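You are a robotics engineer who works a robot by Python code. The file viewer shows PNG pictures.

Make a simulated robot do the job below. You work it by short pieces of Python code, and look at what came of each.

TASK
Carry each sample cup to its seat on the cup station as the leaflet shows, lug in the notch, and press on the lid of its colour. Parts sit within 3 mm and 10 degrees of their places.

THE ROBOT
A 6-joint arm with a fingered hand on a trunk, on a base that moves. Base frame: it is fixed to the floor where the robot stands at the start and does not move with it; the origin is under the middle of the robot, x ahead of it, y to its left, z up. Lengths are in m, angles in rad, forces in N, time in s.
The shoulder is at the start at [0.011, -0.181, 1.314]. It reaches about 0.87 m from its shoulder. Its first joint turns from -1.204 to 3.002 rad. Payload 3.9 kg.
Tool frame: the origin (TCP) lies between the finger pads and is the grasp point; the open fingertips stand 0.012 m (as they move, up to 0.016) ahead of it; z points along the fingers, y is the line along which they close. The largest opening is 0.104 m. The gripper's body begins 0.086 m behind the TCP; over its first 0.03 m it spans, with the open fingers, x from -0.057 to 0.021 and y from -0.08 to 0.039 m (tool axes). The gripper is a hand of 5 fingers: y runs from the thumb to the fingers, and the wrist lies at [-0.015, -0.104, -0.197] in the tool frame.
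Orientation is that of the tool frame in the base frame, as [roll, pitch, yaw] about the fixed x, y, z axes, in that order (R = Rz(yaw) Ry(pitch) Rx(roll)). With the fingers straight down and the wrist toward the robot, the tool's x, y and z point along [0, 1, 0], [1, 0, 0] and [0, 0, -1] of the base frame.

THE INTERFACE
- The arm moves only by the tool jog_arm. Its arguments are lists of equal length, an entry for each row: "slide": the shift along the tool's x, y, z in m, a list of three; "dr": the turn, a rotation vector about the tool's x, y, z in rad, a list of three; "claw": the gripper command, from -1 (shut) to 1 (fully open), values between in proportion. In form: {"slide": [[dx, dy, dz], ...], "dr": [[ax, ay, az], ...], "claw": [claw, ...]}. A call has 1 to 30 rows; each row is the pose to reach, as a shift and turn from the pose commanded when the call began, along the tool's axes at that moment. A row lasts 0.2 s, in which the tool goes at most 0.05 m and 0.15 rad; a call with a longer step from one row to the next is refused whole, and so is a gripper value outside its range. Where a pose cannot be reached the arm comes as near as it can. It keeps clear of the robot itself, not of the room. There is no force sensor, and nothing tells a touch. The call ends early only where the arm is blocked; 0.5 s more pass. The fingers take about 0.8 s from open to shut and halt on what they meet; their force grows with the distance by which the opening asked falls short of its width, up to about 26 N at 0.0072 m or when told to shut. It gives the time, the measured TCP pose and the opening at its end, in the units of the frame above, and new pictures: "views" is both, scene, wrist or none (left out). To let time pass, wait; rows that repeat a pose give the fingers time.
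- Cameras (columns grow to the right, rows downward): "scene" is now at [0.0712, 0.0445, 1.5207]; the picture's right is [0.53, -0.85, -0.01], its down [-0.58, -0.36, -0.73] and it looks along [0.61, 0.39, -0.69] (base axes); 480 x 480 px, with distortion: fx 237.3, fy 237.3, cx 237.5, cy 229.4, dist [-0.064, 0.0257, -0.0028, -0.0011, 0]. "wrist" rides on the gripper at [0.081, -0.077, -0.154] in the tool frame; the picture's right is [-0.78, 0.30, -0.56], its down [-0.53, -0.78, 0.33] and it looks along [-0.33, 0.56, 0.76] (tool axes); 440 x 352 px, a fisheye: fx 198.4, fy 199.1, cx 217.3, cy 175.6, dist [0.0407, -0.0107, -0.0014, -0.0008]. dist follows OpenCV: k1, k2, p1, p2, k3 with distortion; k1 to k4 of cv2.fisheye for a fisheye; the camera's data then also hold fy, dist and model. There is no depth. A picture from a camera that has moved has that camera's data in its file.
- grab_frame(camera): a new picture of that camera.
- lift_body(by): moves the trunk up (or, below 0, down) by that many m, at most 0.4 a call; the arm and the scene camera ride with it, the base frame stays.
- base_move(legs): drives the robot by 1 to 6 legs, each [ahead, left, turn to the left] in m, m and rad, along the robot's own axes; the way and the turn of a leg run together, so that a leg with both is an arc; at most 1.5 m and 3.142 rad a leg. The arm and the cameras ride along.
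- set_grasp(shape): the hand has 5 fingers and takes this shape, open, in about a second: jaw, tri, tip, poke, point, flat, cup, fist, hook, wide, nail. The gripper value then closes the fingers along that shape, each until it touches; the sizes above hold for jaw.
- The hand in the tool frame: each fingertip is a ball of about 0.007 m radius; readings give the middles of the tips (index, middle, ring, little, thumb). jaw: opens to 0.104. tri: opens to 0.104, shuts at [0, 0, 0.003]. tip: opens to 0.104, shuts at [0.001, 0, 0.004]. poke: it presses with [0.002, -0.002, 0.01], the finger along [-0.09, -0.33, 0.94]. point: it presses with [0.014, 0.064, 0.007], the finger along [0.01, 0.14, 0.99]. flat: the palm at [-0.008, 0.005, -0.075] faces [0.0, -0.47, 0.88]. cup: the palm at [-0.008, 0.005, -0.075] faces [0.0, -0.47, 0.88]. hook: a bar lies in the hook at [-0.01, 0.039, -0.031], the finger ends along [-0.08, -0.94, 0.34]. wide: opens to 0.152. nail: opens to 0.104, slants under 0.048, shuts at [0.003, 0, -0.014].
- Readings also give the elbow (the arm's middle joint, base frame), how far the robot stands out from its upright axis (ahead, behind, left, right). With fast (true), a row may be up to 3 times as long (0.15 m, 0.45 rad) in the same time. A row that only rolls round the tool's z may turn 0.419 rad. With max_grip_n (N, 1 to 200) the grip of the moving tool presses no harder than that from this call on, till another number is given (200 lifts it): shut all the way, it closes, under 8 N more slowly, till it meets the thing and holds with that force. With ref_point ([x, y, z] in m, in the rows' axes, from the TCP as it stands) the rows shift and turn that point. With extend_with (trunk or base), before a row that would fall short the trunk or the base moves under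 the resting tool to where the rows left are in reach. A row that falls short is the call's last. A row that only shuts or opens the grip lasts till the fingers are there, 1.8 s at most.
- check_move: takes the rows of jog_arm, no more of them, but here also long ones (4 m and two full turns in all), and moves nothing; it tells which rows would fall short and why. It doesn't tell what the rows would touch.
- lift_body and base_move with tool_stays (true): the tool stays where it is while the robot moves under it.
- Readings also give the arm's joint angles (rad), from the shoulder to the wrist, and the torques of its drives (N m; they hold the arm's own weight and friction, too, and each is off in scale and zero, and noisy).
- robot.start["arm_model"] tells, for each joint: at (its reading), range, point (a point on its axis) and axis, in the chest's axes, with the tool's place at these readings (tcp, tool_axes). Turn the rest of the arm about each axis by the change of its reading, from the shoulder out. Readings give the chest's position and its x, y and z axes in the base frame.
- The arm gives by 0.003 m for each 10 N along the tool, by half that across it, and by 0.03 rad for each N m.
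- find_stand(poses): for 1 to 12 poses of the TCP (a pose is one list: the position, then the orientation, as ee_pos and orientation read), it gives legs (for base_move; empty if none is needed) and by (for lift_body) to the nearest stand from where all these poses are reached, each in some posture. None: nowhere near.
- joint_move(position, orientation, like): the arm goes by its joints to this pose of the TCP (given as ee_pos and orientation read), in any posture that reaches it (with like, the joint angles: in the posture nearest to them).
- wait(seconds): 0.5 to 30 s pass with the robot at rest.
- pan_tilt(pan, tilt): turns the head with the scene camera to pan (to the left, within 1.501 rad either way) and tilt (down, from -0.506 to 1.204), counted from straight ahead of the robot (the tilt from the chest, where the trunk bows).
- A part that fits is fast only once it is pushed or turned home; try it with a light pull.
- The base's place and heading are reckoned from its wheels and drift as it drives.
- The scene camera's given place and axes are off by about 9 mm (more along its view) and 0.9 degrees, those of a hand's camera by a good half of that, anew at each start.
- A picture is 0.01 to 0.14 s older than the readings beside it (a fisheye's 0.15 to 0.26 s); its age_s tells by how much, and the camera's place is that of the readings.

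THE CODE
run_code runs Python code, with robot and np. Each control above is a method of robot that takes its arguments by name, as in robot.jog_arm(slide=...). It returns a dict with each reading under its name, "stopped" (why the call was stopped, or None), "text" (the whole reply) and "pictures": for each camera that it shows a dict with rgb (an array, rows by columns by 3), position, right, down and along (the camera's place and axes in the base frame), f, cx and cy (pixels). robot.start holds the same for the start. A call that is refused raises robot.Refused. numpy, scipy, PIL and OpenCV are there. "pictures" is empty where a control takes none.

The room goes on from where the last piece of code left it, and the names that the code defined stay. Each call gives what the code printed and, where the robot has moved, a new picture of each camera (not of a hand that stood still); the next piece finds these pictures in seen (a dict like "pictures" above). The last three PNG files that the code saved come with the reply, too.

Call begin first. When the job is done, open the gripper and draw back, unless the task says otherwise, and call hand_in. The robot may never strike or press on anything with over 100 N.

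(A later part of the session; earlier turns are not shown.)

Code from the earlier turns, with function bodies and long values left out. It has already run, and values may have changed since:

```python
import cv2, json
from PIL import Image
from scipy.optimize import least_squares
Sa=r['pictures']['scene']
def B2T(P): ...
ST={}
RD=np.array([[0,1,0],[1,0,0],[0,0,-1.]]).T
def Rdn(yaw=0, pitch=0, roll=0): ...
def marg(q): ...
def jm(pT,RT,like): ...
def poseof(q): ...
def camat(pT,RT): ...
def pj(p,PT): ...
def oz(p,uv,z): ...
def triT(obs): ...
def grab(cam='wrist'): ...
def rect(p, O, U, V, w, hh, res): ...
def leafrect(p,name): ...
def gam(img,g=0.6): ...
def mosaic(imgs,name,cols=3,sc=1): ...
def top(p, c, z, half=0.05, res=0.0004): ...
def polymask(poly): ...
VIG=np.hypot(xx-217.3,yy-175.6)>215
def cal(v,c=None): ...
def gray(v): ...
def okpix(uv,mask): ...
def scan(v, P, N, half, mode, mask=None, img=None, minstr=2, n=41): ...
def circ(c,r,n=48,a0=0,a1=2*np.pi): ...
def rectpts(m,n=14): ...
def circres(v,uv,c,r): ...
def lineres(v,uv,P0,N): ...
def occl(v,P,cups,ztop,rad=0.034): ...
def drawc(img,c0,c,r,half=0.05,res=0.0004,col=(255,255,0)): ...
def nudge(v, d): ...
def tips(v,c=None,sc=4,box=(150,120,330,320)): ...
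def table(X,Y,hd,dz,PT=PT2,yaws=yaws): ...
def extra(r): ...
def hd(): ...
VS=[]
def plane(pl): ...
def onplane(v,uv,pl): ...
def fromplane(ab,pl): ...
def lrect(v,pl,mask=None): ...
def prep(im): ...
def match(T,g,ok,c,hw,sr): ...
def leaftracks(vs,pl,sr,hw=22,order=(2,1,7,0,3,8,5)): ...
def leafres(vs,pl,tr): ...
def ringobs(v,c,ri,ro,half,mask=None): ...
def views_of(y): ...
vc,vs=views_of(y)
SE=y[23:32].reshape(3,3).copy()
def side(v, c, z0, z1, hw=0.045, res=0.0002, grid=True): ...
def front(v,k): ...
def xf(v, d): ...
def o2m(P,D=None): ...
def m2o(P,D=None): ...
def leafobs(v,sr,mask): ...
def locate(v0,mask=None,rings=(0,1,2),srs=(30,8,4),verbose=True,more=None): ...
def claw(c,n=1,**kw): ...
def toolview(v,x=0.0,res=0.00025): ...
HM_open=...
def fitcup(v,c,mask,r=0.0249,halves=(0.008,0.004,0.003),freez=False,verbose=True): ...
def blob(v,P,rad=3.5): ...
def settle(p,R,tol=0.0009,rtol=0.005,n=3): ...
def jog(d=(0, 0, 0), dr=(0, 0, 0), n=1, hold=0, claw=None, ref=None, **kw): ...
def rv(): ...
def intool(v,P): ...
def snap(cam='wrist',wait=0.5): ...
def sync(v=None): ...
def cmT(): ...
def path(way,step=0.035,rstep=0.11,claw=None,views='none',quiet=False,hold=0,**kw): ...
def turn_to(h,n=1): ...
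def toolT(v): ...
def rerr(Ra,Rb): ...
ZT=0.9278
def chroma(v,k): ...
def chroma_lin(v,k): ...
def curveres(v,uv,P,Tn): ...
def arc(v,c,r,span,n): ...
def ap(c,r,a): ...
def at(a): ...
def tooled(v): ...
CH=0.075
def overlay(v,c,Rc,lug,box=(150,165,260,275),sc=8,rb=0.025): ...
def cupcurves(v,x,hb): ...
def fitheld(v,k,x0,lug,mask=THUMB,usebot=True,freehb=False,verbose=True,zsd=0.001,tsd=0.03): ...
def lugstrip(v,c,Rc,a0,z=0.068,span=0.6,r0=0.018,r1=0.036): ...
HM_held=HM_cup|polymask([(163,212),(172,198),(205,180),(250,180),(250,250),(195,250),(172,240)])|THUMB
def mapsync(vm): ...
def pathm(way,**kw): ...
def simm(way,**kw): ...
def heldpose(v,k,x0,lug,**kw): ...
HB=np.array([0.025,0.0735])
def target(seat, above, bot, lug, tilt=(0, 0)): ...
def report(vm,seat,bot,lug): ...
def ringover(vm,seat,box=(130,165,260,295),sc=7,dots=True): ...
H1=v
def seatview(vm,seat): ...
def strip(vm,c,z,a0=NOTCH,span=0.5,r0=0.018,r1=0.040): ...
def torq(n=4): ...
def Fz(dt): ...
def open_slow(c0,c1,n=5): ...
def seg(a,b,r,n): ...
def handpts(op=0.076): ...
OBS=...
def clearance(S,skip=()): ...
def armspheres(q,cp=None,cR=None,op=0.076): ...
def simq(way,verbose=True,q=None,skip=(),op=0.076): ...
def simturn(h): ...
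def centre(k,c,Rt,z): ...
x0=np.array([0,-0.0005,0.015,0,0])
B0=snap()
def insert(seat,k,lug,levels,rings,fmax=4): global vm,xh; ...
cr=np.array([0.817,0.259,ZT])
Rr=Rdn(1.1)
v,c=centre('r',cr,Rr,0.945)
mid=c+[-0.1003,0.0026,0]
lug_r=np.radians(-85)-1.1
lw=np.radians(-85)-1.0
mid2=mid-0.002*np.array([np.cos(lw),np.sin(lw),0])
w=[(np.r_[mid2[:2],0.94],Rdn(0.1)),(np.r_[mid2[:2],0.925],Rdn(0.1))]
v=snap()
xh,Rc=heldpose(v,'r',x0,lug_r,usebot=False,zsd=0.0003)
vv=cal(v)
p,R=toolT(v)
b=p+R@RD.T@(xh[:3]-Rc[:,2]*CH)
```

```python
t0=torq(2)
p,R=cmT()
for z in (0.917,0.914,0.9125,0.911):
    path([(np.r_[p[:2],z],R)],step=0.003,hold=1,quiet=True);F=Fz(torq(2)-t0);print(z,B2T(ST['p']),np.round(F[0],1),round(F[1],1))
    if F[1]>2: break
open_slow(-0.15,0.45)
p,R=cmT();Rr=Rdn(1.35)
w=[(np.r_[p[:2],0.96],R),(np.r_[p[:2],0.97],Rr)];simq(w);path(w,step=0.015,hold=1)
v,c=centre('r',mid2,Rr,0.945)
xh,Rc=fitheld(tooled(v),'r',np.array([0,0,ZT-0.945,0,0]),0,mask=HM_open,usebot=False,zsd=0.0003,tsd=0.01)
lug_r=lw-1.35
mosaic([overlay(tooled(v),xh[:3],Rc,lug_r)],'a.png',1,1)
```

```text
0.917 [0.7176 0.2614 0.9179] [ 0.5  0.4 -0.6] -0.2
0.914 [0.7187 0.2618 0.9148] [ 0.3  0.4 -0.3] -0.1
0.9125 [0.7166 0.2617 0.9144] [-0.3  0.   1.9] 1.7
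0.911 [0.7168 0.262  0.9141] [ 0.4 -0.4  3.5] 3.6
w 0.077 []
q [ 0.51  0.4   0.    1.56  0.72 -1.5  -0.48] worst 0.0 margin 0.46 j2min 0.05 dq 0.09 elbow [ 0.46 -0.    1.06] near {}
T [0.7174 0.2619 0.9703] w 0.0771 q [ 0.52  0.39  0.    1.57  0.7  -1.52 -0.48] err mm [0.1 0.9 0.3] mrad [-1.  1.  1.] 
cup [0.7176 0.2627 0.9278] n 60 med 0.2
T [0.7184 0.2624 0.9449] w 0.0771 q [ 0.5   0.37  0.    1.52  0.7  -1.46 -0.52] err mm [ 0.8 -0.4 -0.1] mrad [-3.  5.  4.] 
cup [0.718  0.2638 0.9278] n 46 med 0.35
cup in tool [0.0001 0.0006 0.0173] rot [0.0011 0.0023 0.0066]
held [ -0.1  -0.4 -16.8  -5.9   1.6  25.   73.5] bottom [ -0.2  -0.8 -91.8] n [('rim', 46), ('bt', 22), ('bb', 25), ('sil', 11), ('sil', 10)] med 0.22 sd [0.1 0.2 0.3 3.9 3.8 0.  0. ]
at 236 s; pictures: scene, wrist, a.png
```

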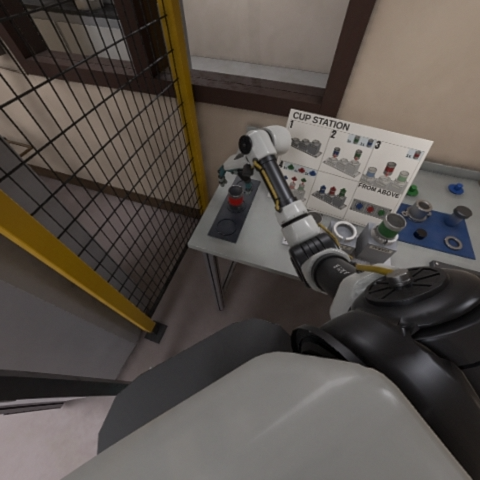

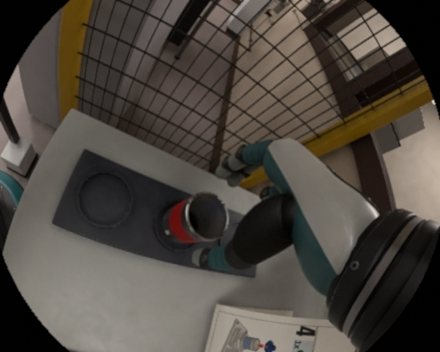

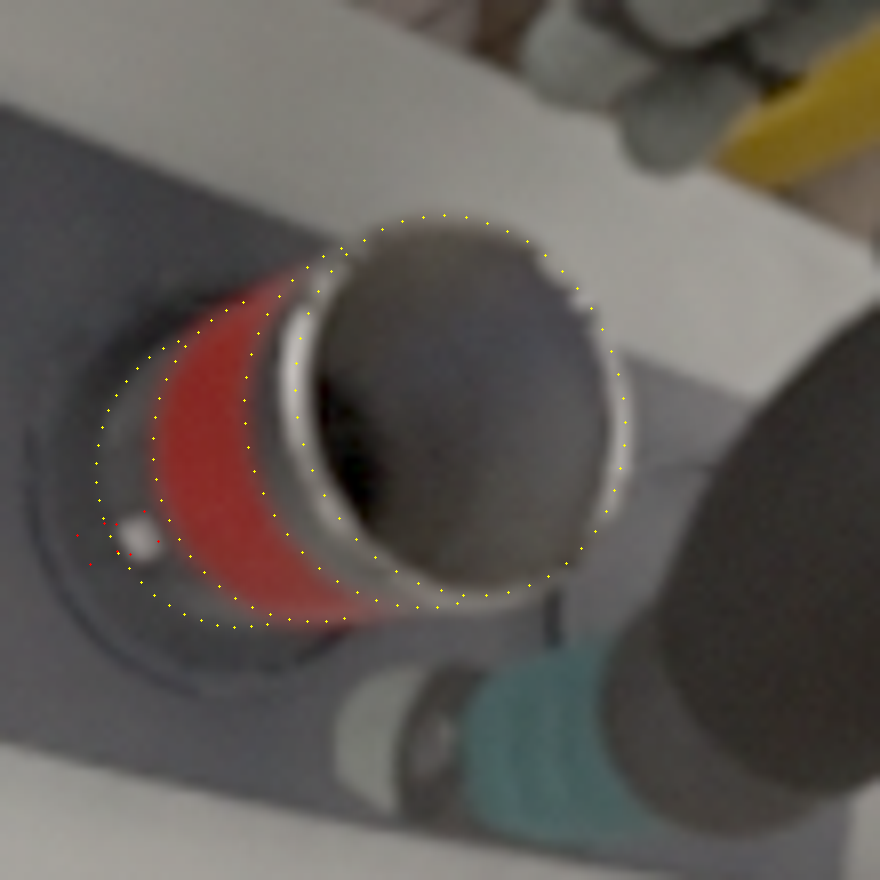

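```python
sync(v);path([(np.r_[c[:2],0.913],Rr)],step=0.01,hold=1)
claw(0.15);claw(-1,max_grip_n=7);claw(-1,max_grip_n=15)
v=snap();heldpose(v,'r',x0,lug_r,usebot=False,zsd=0.0003)
p,R=cmT();path([(p+[0,0,0.03],R)],step=0.008)
w=[(p+[0,0,0.06],R),([0.66,0.17,1.0],Rdn(1.2))];simq(w);path(w,step=0.02);B2=snap()
xh,Rc=heldpose(B2,'r',x0,lug_r,zsd=0.0003)
mosaic([lugstrip(tooled(B2),xh[:3],Rc,lug_r,z) for z in (0.072,0.056)],'b.png',2,1);print(np.degrees(lug_r))
```

```text
T [0.7187 0.2637 0.9127] w 0.0771 q [ 0.48  0.35  0.    1.45  0.68 -1.39 -0.56] err mm [ 0.7 -0.1 -0.3] mrad [-2.  3. -3.] 
w 0.0587 tips [[0.0086, 0.0361, 0.004], [-0.0094, 0.0362, 0.0039], [-0.0247, -0.0073, -0.0554], [-0.0358, -0.0081, -0.0622], [0.0003, -0.0372, 0.0019]] [] 
w 0.0451 tips [[0.0087, 0.0284, 0.0044], [-0.0093, 0.0287, 0.0038], [-0.0251, -0.0068, -0.0558], [-0.0358, -0.0074, -0.0627], [-0.0003, -0.0324, 0.0029]] [] 
w 0.043 tips [[0.0093, 0.028, 0.0045], [-0.0079, 0.0281, 0.0039], [-0.025, -0.0071, -0.0619], [-0.0361, -0.0066, -0.0678], [-0.0003, -0.0309, 0.0022]] [] 
held [ -1.   -1.4  15.2  -0.6 -13.   25.   73.5] bottom [ -0.   -1.5 -59.8] n [('rim', 29), ('bt', 16), ('bb', 21), ('sil', 11)] med 0.13 sd [0.2 0.1 0.3 3.6 5.  0.  0. ]
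T [0.7178 0.263  0.9441] w 0.0428 q [ 0.5   0.37  0.    1.52  0.69 -1.46 -0.51] err mm [-0.2 -0.8  1.1] mrad [-2.  2. -3.] 
q [ 0.11  0.79  0.    2.07  0.9  -1.36 -0.02] worst 0.0 margin 0.45 j2min 0.38 dq 0.12 elbow [ 0.45 -0.16  1.09] near {}
T [0.6623 0.1678 0.9992] w 0.0423 q [ 0.13  0.76  0.    2.06  0.88 -1.4  -0.02] err mm [ 2.3 -2.2 -0.8] mrad [-3. -1. -5.] 
held [-0.8 -1.8 15.2 11.3 -8.8 25.  73.5] bottom [ -0.1  -1.  -59.8] n [('rim', 33), ('bt', 16), ('bb', 21), ('sil', 12), ('bot', 20)] med 0.15 sd [0.2 0.1 0.3 2.4 3.3 0.  0. ]
-219.64508185574346
at 246 s; pictures: scene, wrist, b.png
```

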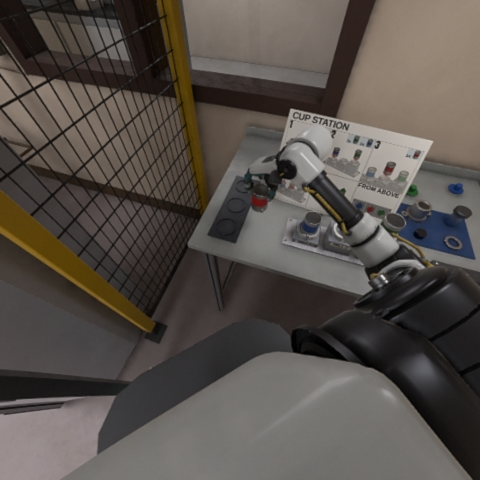

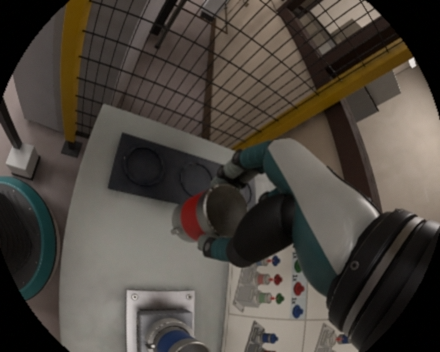

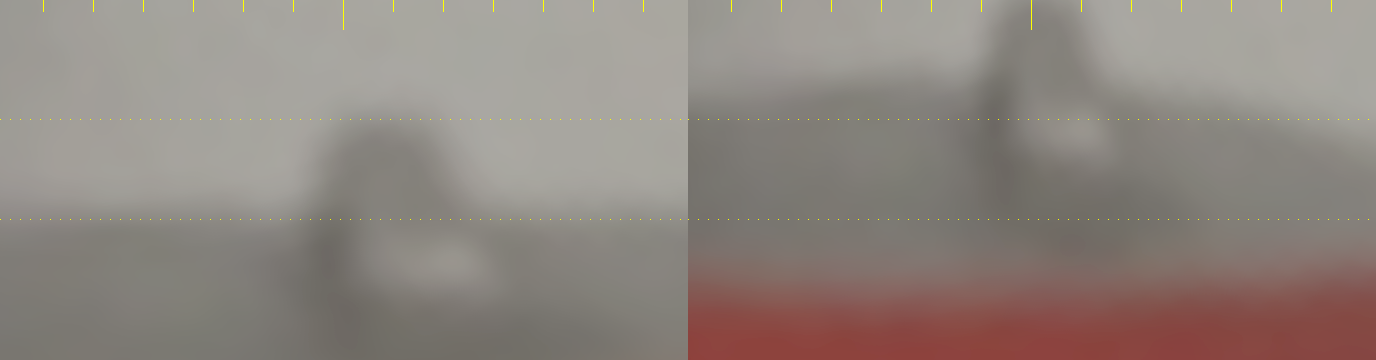

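```python
lug_r=np.radians(143.0);bot=np.array([-0.0002,-0.0012,-0.060]);tilt=(0,0)
w=[([0.63,0.28,1.045],Rdn(1.15))];simq(w);path(w,step=0.025)
assert simturn(0.25)>0.02
turn_to(0.25)
v=snap();vm=locate(v,HM_held|VIG,rings=());DM=vm['D'];mapsync(vm)
w=[target(1,0.05,bot,lug_r),target(1,0.018,bot,lug_r)];simm(w+[target(1,-0.02,bot,lug_r)],op=0.076);pathm(w,step=0.02,rstep=0.08,hold=1)
v=snap();vm=locate(v,HM_held|VIG,srs=(8,4,4),rings=());xh,Rc=heldpose(v,'r',x0,lug_r,usebot=False,zsd=0.0003);report(vm,1,bot,lug_r)
Image.fromarray(ringover(vm,1)).save('a.png')
```

```text
q [ 0.47  0.19  0.    1.97  0.41 -1.79 -0.16] worst 0.0 margin 0.21 j2min 0.19 dq 0.11 elbow [0.41 0.04 1.04] near {}
T [0.6312 0.2806 1.0447] w 0.0426 q [ 0.47  0.18  0.    1.98  0.4  -1.8  -0.16] err mm [ 1.2  0.6 -0.3] mrad [ 1.  2. -4.] 
turn near {'blue': 0.077}
turn None [] base [0.11   0.0782 0.    ] 0.257 tcp [ 0.6601 -0.0227  1.0433]
locate: leaf 20 ring 0 med 0.05 d [ 0.4  1.9  0.5  0.1 -0.5  2.4] sd [0.5 0.8 0.4 1.5 1.8 3. ] toolmap [ 0.6598 -0.021   1.0441]
q [ 0.25  0.48  0.    1.93  0.66 -1.48 -0.15] worst 0.0 margin 0.25 j2min 0.31 dq 0.12 elbow [ 0.3  -0.22  1.04] near {'green': 0.035, 'seat1': 0.027, 'seat2': 0.023, 'blue': 0.037}
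T [ 0.6528 -0.0965  1.0088] w 0.0429 q [ 0.3   0.51  0.    1.99  0.7  -1.58 -0.09] err mm [-0.8 -2.  -0. ] mrad [3. 4. 3.] 
locate: leaf 33 ring 0 med 0.03 d [ 0.5  2.   0.3  0.8 -0.1  1.6] sd [0.7 0.8 0.5 1.5 1.7 3.7] toolmap [ 0.6533 -0.0938  1.0087]
held [ -0.9  -2.   15.2 -14.9  -8.1  25.   73.5] bottom [ -0.3  -3.1 -59.8] n [('rim', 28), ('bt', 15), ('bb', 20), ('sil', 9)] med 0.1 sd [0.2 0.1 0.3 3.3 5.  0.  0. ]
cup bottom - ring top (mm) [-1.1 -1.1 17.9] lug-notch deg 0.1 tool tilt [ 2.2 -1.3]
at 253 s; pictures: scene, wrist, a.png
```

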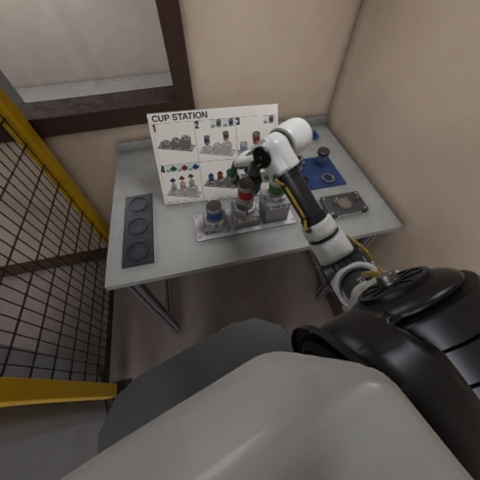

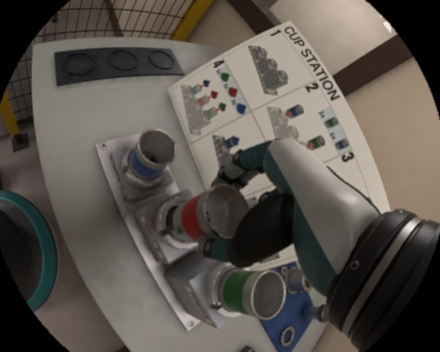

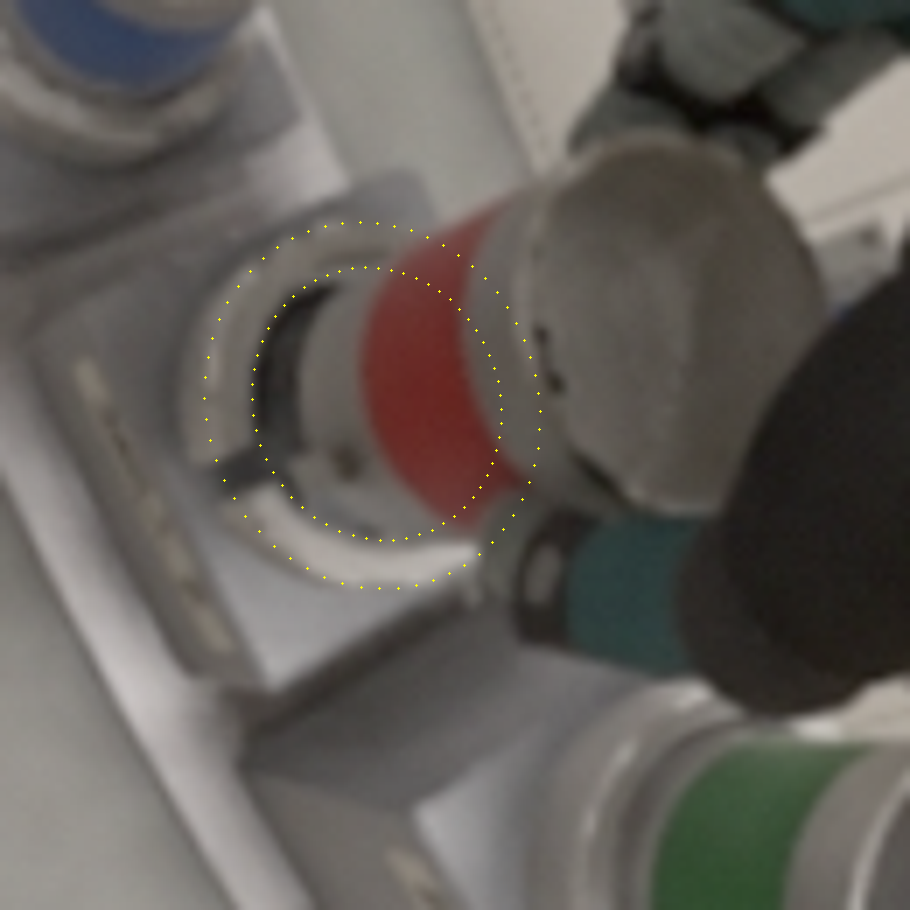

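```python
bot=np.array([-0.0004,-0.0028,-0.060]);tilt=(-0.01,0)
DM=vm['D'];mapsync(vm)
pathm([target(1,0.003,bot,lug_r,tilt)],step=0.006,hold=1)
v=snap();vm=locate(v,HM_held|VIG,srs=(6,4),rings=());xh,Rc=heldpose(v,'r',x0,lug_r,usebot=False,zsd=0.0003);report(vm,1,bot,lug_r)
mosaic([ringover(vm,1,dots=False),seatview(vm,1)],'a.png',2,1)
mosaic([strip(vm,SE[1],SE[1][2]+dz) for dz in (0,0.006,0.023)],'b.png',3,1)
```

```text
T [ 0.6533 -0.0925  0.9932] w 0.0427 q [ 0.28  0.48  0.    1.97  0.67 -1.56 -0.11] err mm [-0.   1.2 -0.6] mrad [-6. -2.  0.] 
locate: leaf 33 ring 0 med 0.03 d [ 0.3  2.   0.7  1.1 -0.6  1.2] sd [0.8 0.9 0.5 1.5 1.7 4. ] toolmap [ 0.6538 -0.0906  0.994 ]
held [ -1.4  -1.8  14.9 -18.2 -19.1  25.   73.5] bottom [ -0.   -3.1 -60.1] n [('rim', 27), ('bt', 15), ('bb', 20), ('sil', 8)] med 0.14 sd [0.2 0.1 0.3 3.3 5.2 0.  0. ]
cup bottom - ring top (mm) [0.1 0.7 3.2] lug-notch deg 0.1 tool tilt [ 3.  -1.6]
at 255 s; pictures: scene, wrist, a.png, b.png
```

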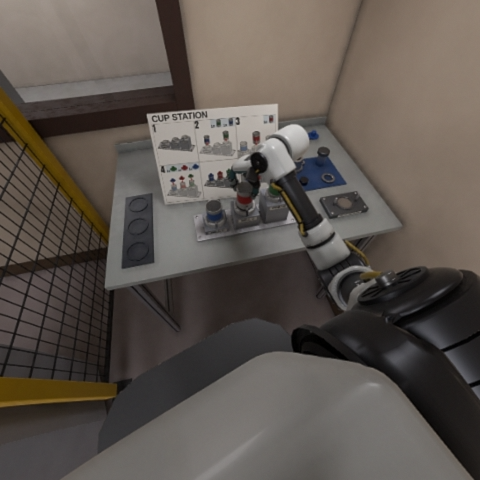

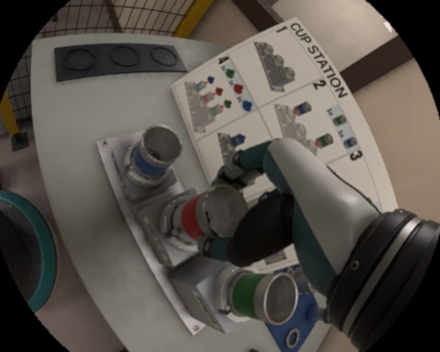

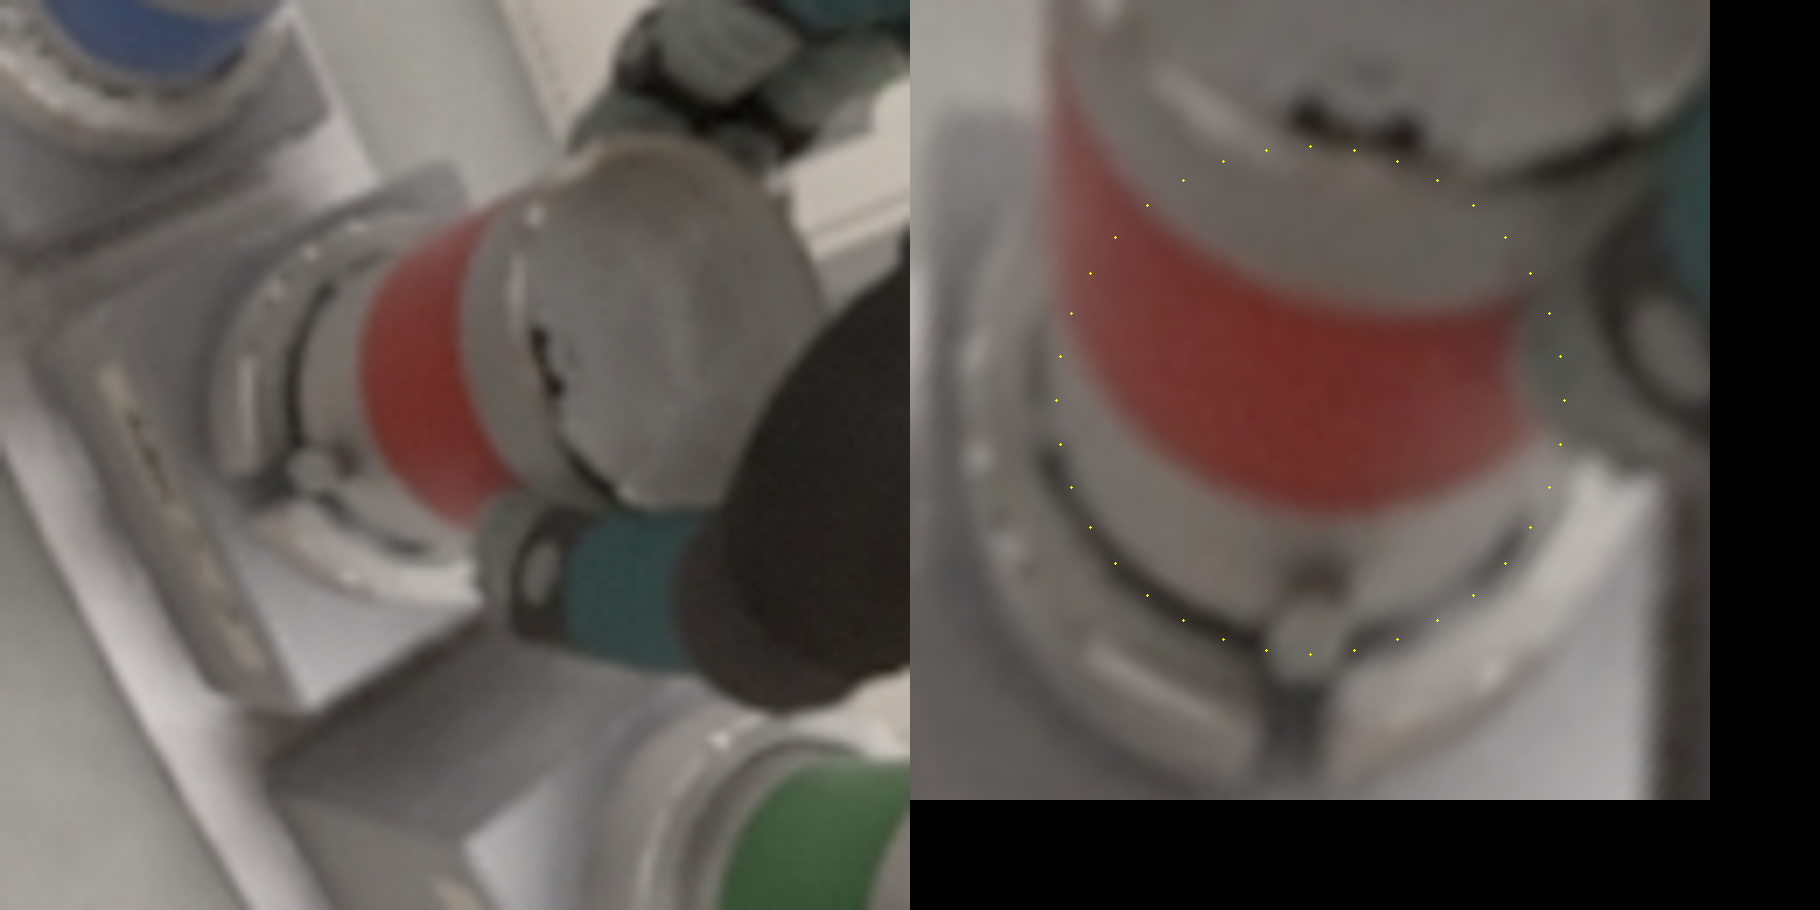

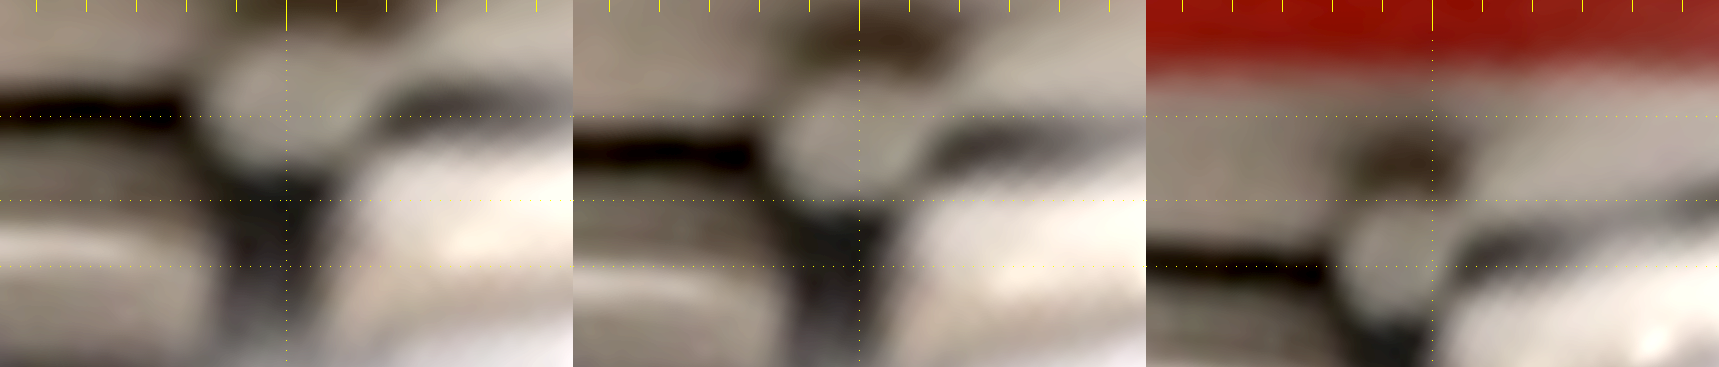

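```python
DM=vm['D'];mapsync(vm);bot=np.array([-0.0003,-0.0024,-0.060])
pathm([target(1,0.002,bot,lug_r,tilt)],step=0.002,hold=1)
t0=torq(3);ims=[]
insert(1,'r',lug_r,(-0.002,-0.007,-0.013,-0.018,-0.021),())
mosaic(ims,'a.png',3,0.9)
```

```text
T [ 0.6544 -0.0948  0.9924] w 0.0419 q [ 0.28  0.49  0.    1.96  0.68 -1.54 -0.1 ] err mm [ 0.7 -0.8 -0.4] mrad [ 3. -0. -4.] 
held [ -1.   -1.2  15.2 -38.3 -13.4  25.   73.5] bottom [ -0.   -4.1 -59.8] n [('rim', 29), ('bt', 14), ('bb', 20), ('sil', 8)] med 0.15 sd [0.3 0.2 0.4 3.7 5.2 0.  0. ]
-0.002 cup bottom - ring top (mm) [ 1.3 -0.5 -2. ] lug-notch deg -0.1 tool tilt [  5.6 -13.3]
   F [-0.1  0.8 -0.1] -0.0
held [ -0.9  -1.3  15.1 -30.9 -11.9  25.   73.5] bottom [ -0.1  -3.6 -59.9] n [('rim', 30), ('bt', 15), ('bb', 20), ('sil', 9)] med 0.16 sd [0.3 0.2 0.4 3.5 5.5 0.  0. ]
-0.007 cup bottom - ring top (mm) [ 0.8 -0.4 -7.4] lug-notch deg -0.1 tool tilt [  5.2 -12.9]
   F [-0.1  0.6 -0.2] -0.1
held [ -1.2  -1.5  15.2 -21.6 -11.6  25.   73.5] bottom [ -0.3  -3.1 -59.8] n [('rim', 29), ('bt', 15), ('bb', 20), ('sil', 9)] med 0.13 sd [0.3 0.2 0.4 3.3 5.1 0.  0. ]
-0.013 cup bottom - ring top (mm) [  1.4  -0.6 -13.1] lug-notch deg -0.1 tool tilt [  4.9 -13. ]
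   F [ 0.7  0.3 -0.6] -0.2
held [ -1.2  -1.6  15.1 -18.9 -17.3  25.   73.5] bottom [  0.1  -3.  -59.9] n [('rim', 29), ('bt', 15), ('bb', 20), ('sil', 9)] med 0.13 sd [0.3 0.2 0.4 3.4 5.2 0.  0. ]
-0.018 cup bottom - ring top (mm) [  1.1  -0.3 -17.6] lug-notch deg -0.2 tool tilt [  5.7 -11.9]
   F [ 0.4 -0.2 -0.1] 0.1
held [ -0.7  -1.1  15.4 -27.   -2.2  25.   73.5] bottom [ -0.6  -3.1 -59.6] n [('rim', 26), ('bt', 15), ('bb', 20), ('sil', 10)] med 0.11 sd [0.3 0.2 0.4 3.2 5.  0.  0. ]
-0.021 cup bottom - ring top (mm) [  1.1   0.6 -19.6] lug-notch deg -0.2 tool tilt [  3.6 -12. ]
   F [1.5 0.7 3.9] 4.7
at 270 s; pictures: scene, wrist, a.png
```

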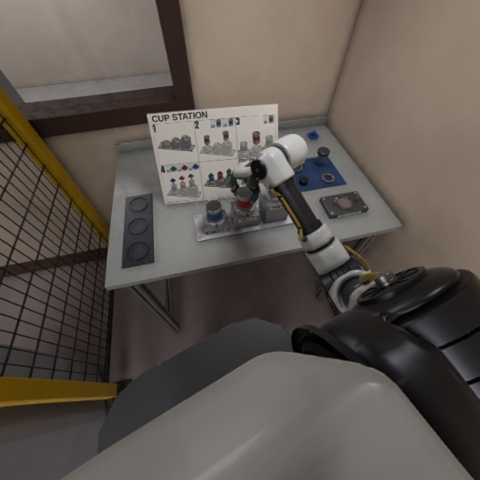

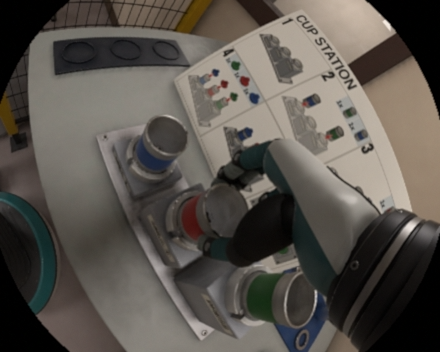

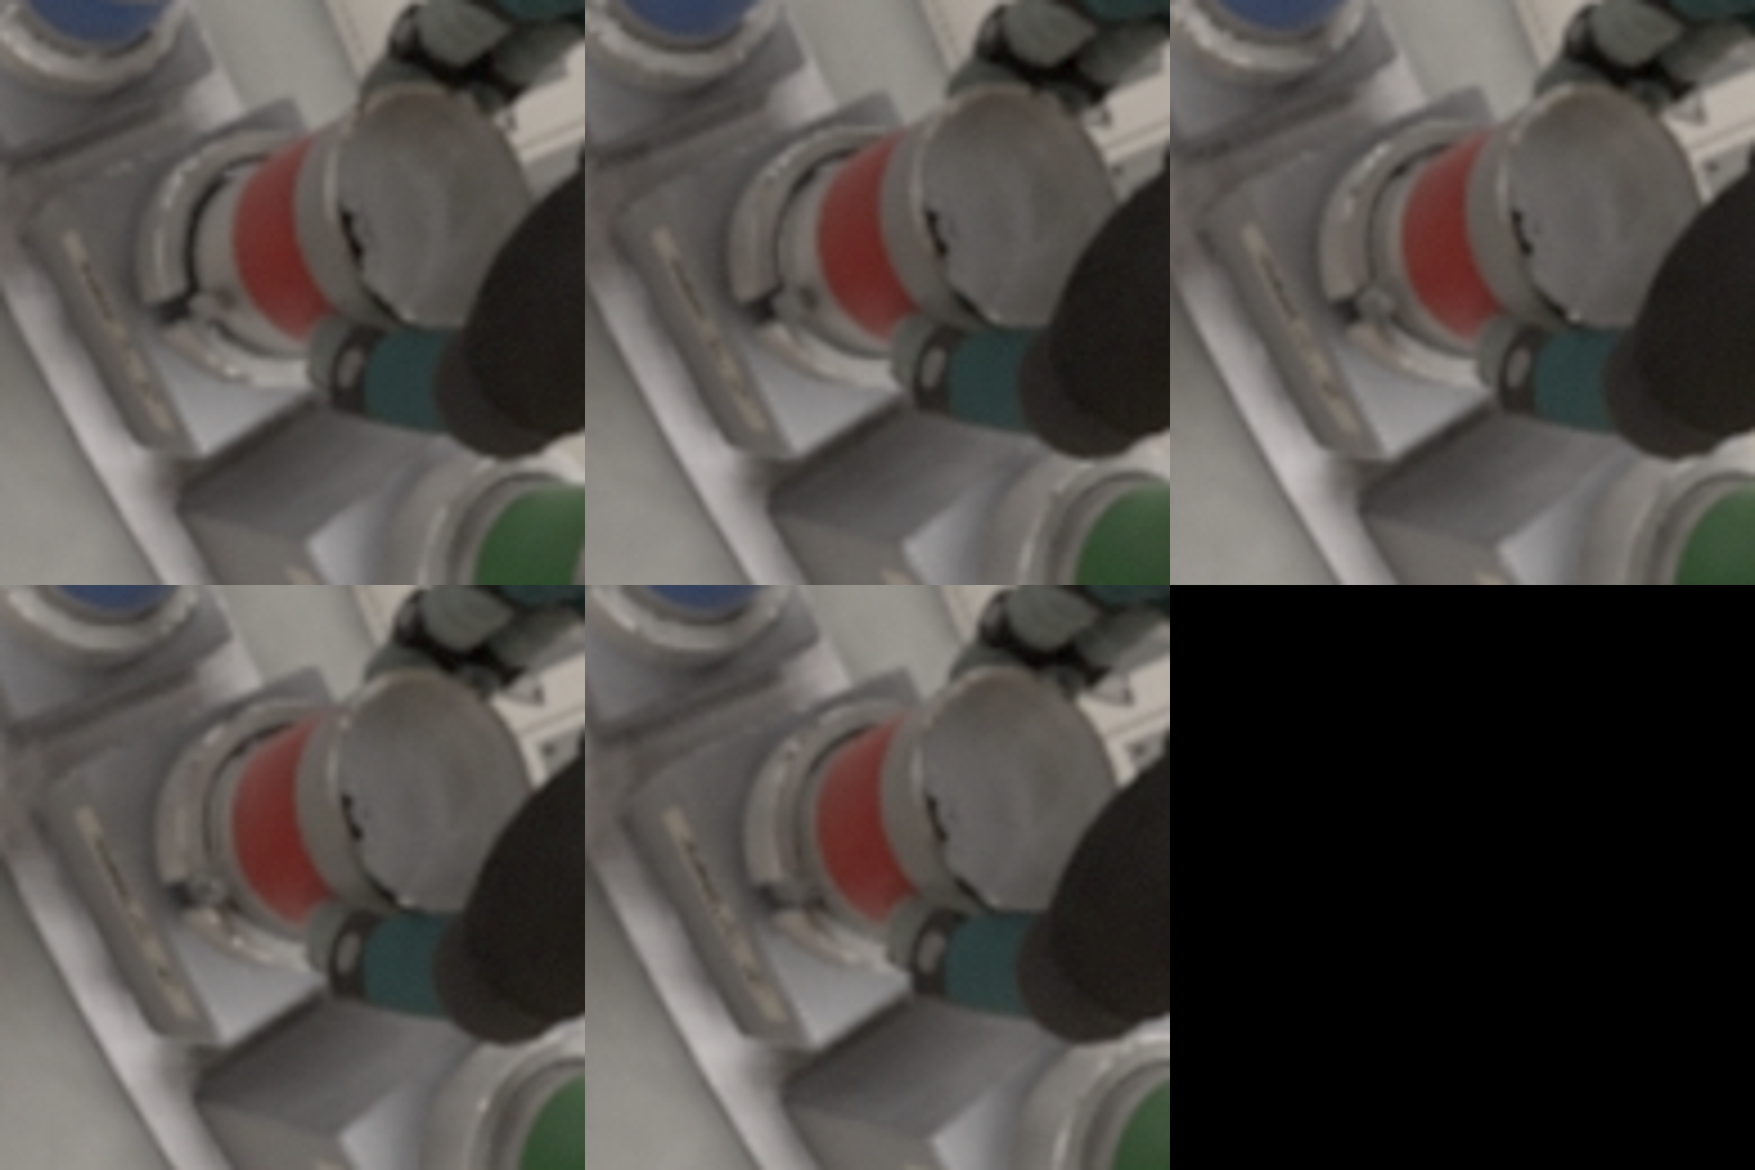

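```python
pathm([target(1,-0.0185,bot,lug_r,tilt)],step=0.002,hold=1)
open_slow(-0.15,0.45)
p,R=cmT();path([(p+[0,0,0.05],R),(p+[0,0,0.09],R)],step=0.012)
OBS['red']=('cyl',SE[1][:2],0.027,0.99)
ws=[([0.70,-0.03,1.07],Rdn(0.6)),([0.72,-0.12,1.08],Rdn(0.0,0.1)),([0.72,-0.20,1.09],Rdn(0.7)),([0.66,-0.16,1.08],Rdn(0.8,0.3)),([0.66,-0.02,1.06],Rdn(0.5,0.3))]
for i in range(len(ws)): simq(ws[:i+1])
```

```text
T [ 0.6541 -0.0952  0.973 ] w 0.041 q [ 0.25  0.48  0.    1.94  0.66 -1.49 -0.13] err mm [ 0.5 -1.1  0.7] mrad [ 4.  1. -5.] 
w 0.0754 []
T [ 0.6546 -0.0938  1.0616] w 0.0754 q [ 0.4   0.55  0.    2.04  0.76 -1.7  -0.01] err mm [ 1.   0.3 -0.7] mrad [ 3.  0. -3.] 
q [ 0.61  0.22  0.    1.82  0.44 -1.78 -0.18] worst 0.0 margin 0.22 j2min 0.22 dq 0.09 elbow [ 0.38 -0.11  1.07] near {}
q [ 0.52  0.33  0.    1.87  0.15 -1.65  0.27] worst 0.0 margin 0.22 j2min 0.22 dq 0.09 elbow [ 0.37 -0.15  1.06] near {}
q [ 0.6   0.78  0.    1.63  1.05 -1.59 -0.32] worst 0.0 margin 0.22 j2min 0.22 dq 0.13 elbow [ 0.37 -0.28  1.14] near {'green': 0.046}
q [-0.1   1.43  0.    2.    1.57 -0.6  -0.21] worst 0.0 margin 0.22 j2min 0.22 dq 0.39 elbow [ 0.27 -0.4   1.26] near {'green': 0.03}
q [ 0.27  0.25  0.    2.16  0.4  -1.46 -0.03] worst 0.0 margin 0.22 j2min 0.22 dq 0.39 elbow [ 0.29 -0.15  1.01] near {'green': 0.028, 'red': 0.049}
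at 275 s; pictures: scene, wrist
```

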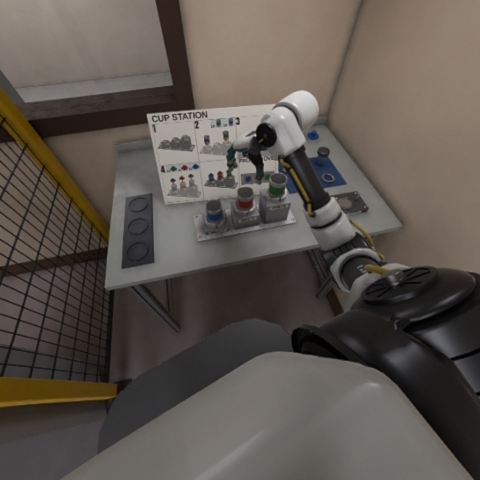

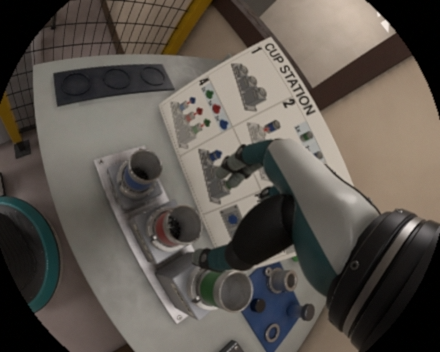

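```python
ws=[([0.70,-0.03,1.07],Rdn(0.6)),([0.72,-0.12,1.08],Rdn(0.0,0.1)),([0.72,-0.20,1.09],Rdn(0.7)),([0.70,-0.11,1.08],Rdn(0.7,0.05)),([0.66,-0.02,1.06],Rdn(0.5,0.3))]
simq(ws);VK=[]
for w in ws:
    path([w],quiet=True);VK.append(locate(snap(),HM_open|VIG,srs=(6,4),rings=()))
TOP=SE+[0,0,0.057]
def multicup(vs,c,k,mask):
    x=np.array(c,float)
    for half in (0.004,0.003,0.0025):
        ob=[]
        for v in vs:
            cur,_=cupcurves(v,np.r_[x,0,0],HB);im=chroma_lin(v,k)
            for j,(nm,P,Tn,N) in enumerate(cur[:3]):
                uv,ii=scan(v,P,N,half,{'rim':'ridge','bt':'up','bb':'down'}[nm],mask=mask,img=None if nm=='rim' else im,minstr=5 if nm=='rim' else 8)
                if len(ii): ob.append((v,P[ii]-x,Tn[ii],uv))
        o=least_squares(lambda c:np.concatenate([curveres(v,uv,P+c,Tn) for v,P,Tn,uv in ob]),x,loss='soft_l1',f_scale=0.25,x_scale=0.001);x=o.x
    return x,len(o.fun),np.median(np.abs(o.fun))
for i,k in enumerate('brg'):
    x,n,m=multicup(VK,TOP[i],k,HM_open|VIG);TOP[i]=x;print(k,x,np.round((x-SE[i])*1000,1),n,round(m,2))
mosaic([drawc(gam(top(v,TOP[k],TOP[k][2],0.045,0.0003),0.7),TOP[k],TOP[k],0.0249,0.045,0.0003) for k in range(3) for v in VK],'a.png',5,1)
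```

```text
q [ 0.27  0.25  0.    2.16  0.4  -1.46 -0.03] worst 0.0 margin 0.22 j2min 0.22 dq 0.13 elbow [ 0.29 -0.15  1.01] near {'green': 0.045}
locate: leaf 25 ring 0 med 0.04 d [ 0.4  2.  -0.3  0.2  0.2  2.7] sd [0.4 0.5 0.4 1.5 1.8 2. ] toolmap [ 0.7024 -0.028   1.071 ]
locate: leaf 50 ring 0 med 0.03 d [ 1.2  1.2 -0.  -0.5  0.1  4.4] sd [0.4 0.4 0.3 1.3 1.7 1.7] toolmap [ 0.7221 -0.1196  1.0802]
locate: leaf 51 ring 0 med 0.05 d [ 1.2  1.9  0.2 -0.  -0.1  3. ] sd [0.5 0.3 0.4 1.3 1.6 1.5] toolmap [ 0.7212 -0.1996  1.0903]
locate: leaf 36 ring 0 med 0.04 d [-0.1  1.6  0.3  0.3  0.   2.6] sd [0.5 0.5 0.5 1.6 1.8 2.3] toolmap [ 0.7011 -0.1102  1.0806]
locate: leaf 25 ring 0 med 0.07 d [ 0.3  1.7 -0.1  1.  -0.3  0.6] sd [0.5 0.7 0.5 1.7 1.8 2.8] toolmap [ 0.6621 -0.019   1.0608]
b [0.658  0.0056 0.9535] [ 0.6 -1.  57.6] 466 0.25
r [ 0.655  -0.0942  0.9873] [ 0.2 -0.4 56.5] 436 0.26
g [ 0.6522 -0.194   1.0223] [ 0.   0.2 56.1] 387 0.24
at 284 s; pictures: scene, wrist, a.png
```

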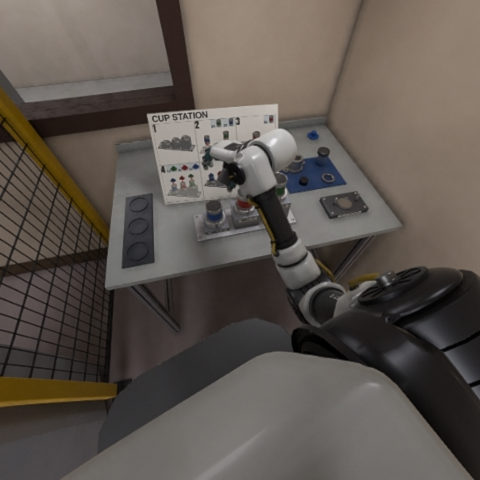

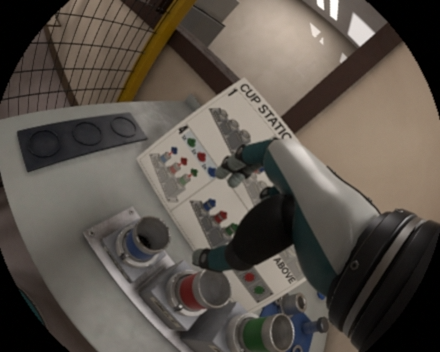

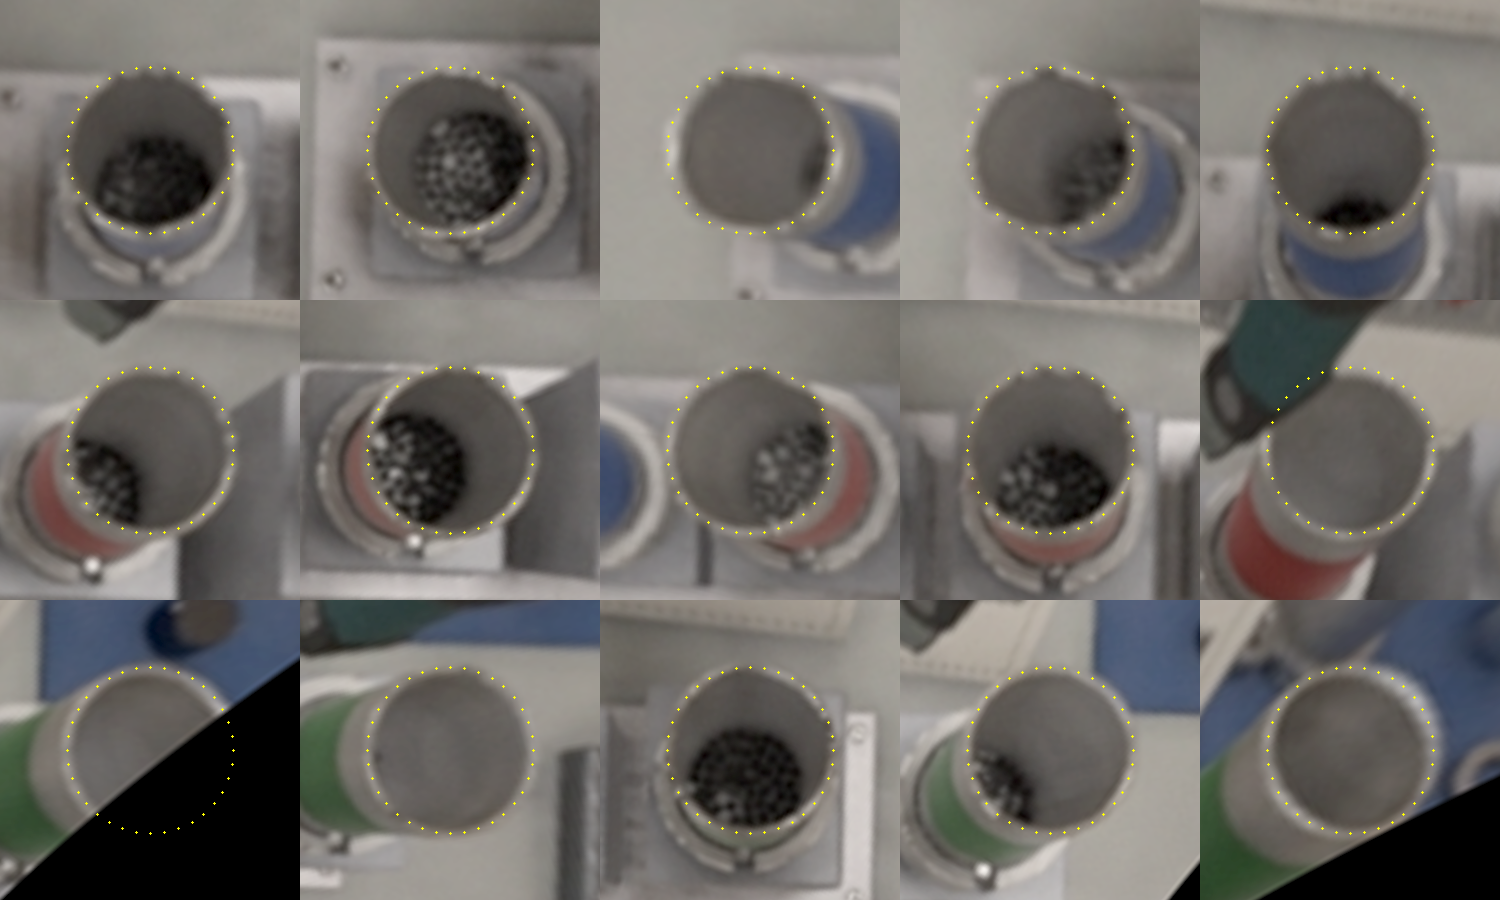

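```python
def bodyview(v):
    vv=cal(v);b=B2T(v['base'][:2]+[0]);d=b-B2T(vv['position']);d[2]=0;d/=np.linalg.norm(d);U=np.array([d[1],-d[0],0])
    im=gam(rect(vv,b-0.4*U+[0,0,1.4],U,[0,0,-1],0.8,1.6,0.002),0.5).copy()
    for x_ in np.arange(0,400,50): im[::8,x_]=(255,255,0)
    im[int((1.4-0.85)/0.002),::4]=(255,0,0);return im
mosaic([bodyview(H1),bodyview(B0),bodyview(VS[5])],'a.png',3,1)
H1m=locate(H1,HM_held|VIG,srs=(8,4),rings=(0,1),verbose=False)
def plan(v,z=0.852,res=0.001,X1=1.25,Y1=-0.15,w=0.55,hh=0.75):
    im=gam(rect(v,[X1,Y1,z],[0,-1,0],[-1,0,0],w,hh,res),0.7).copy()
    for X in np.arange(0.5,1.3,0.1):
        for Y in np.arange(-0.7,0.5,0.1):
            c=(int(round((Y1-Y)/res)),int(round((X1-X)/res)));cv2.circle(im,c,2,(255,255,0),-1);cv2.putText(im,'%.1f,%.1f'%(X,Y),(c[0]+3,c[1]-3),0,0.3,(255,255,0))
    return im
mosaic([plan(H1m),plan(vs[4]),plan(Sa)],'b.png',3,1)
```

```text
at 284 s; pictures: a.png, b.png
```

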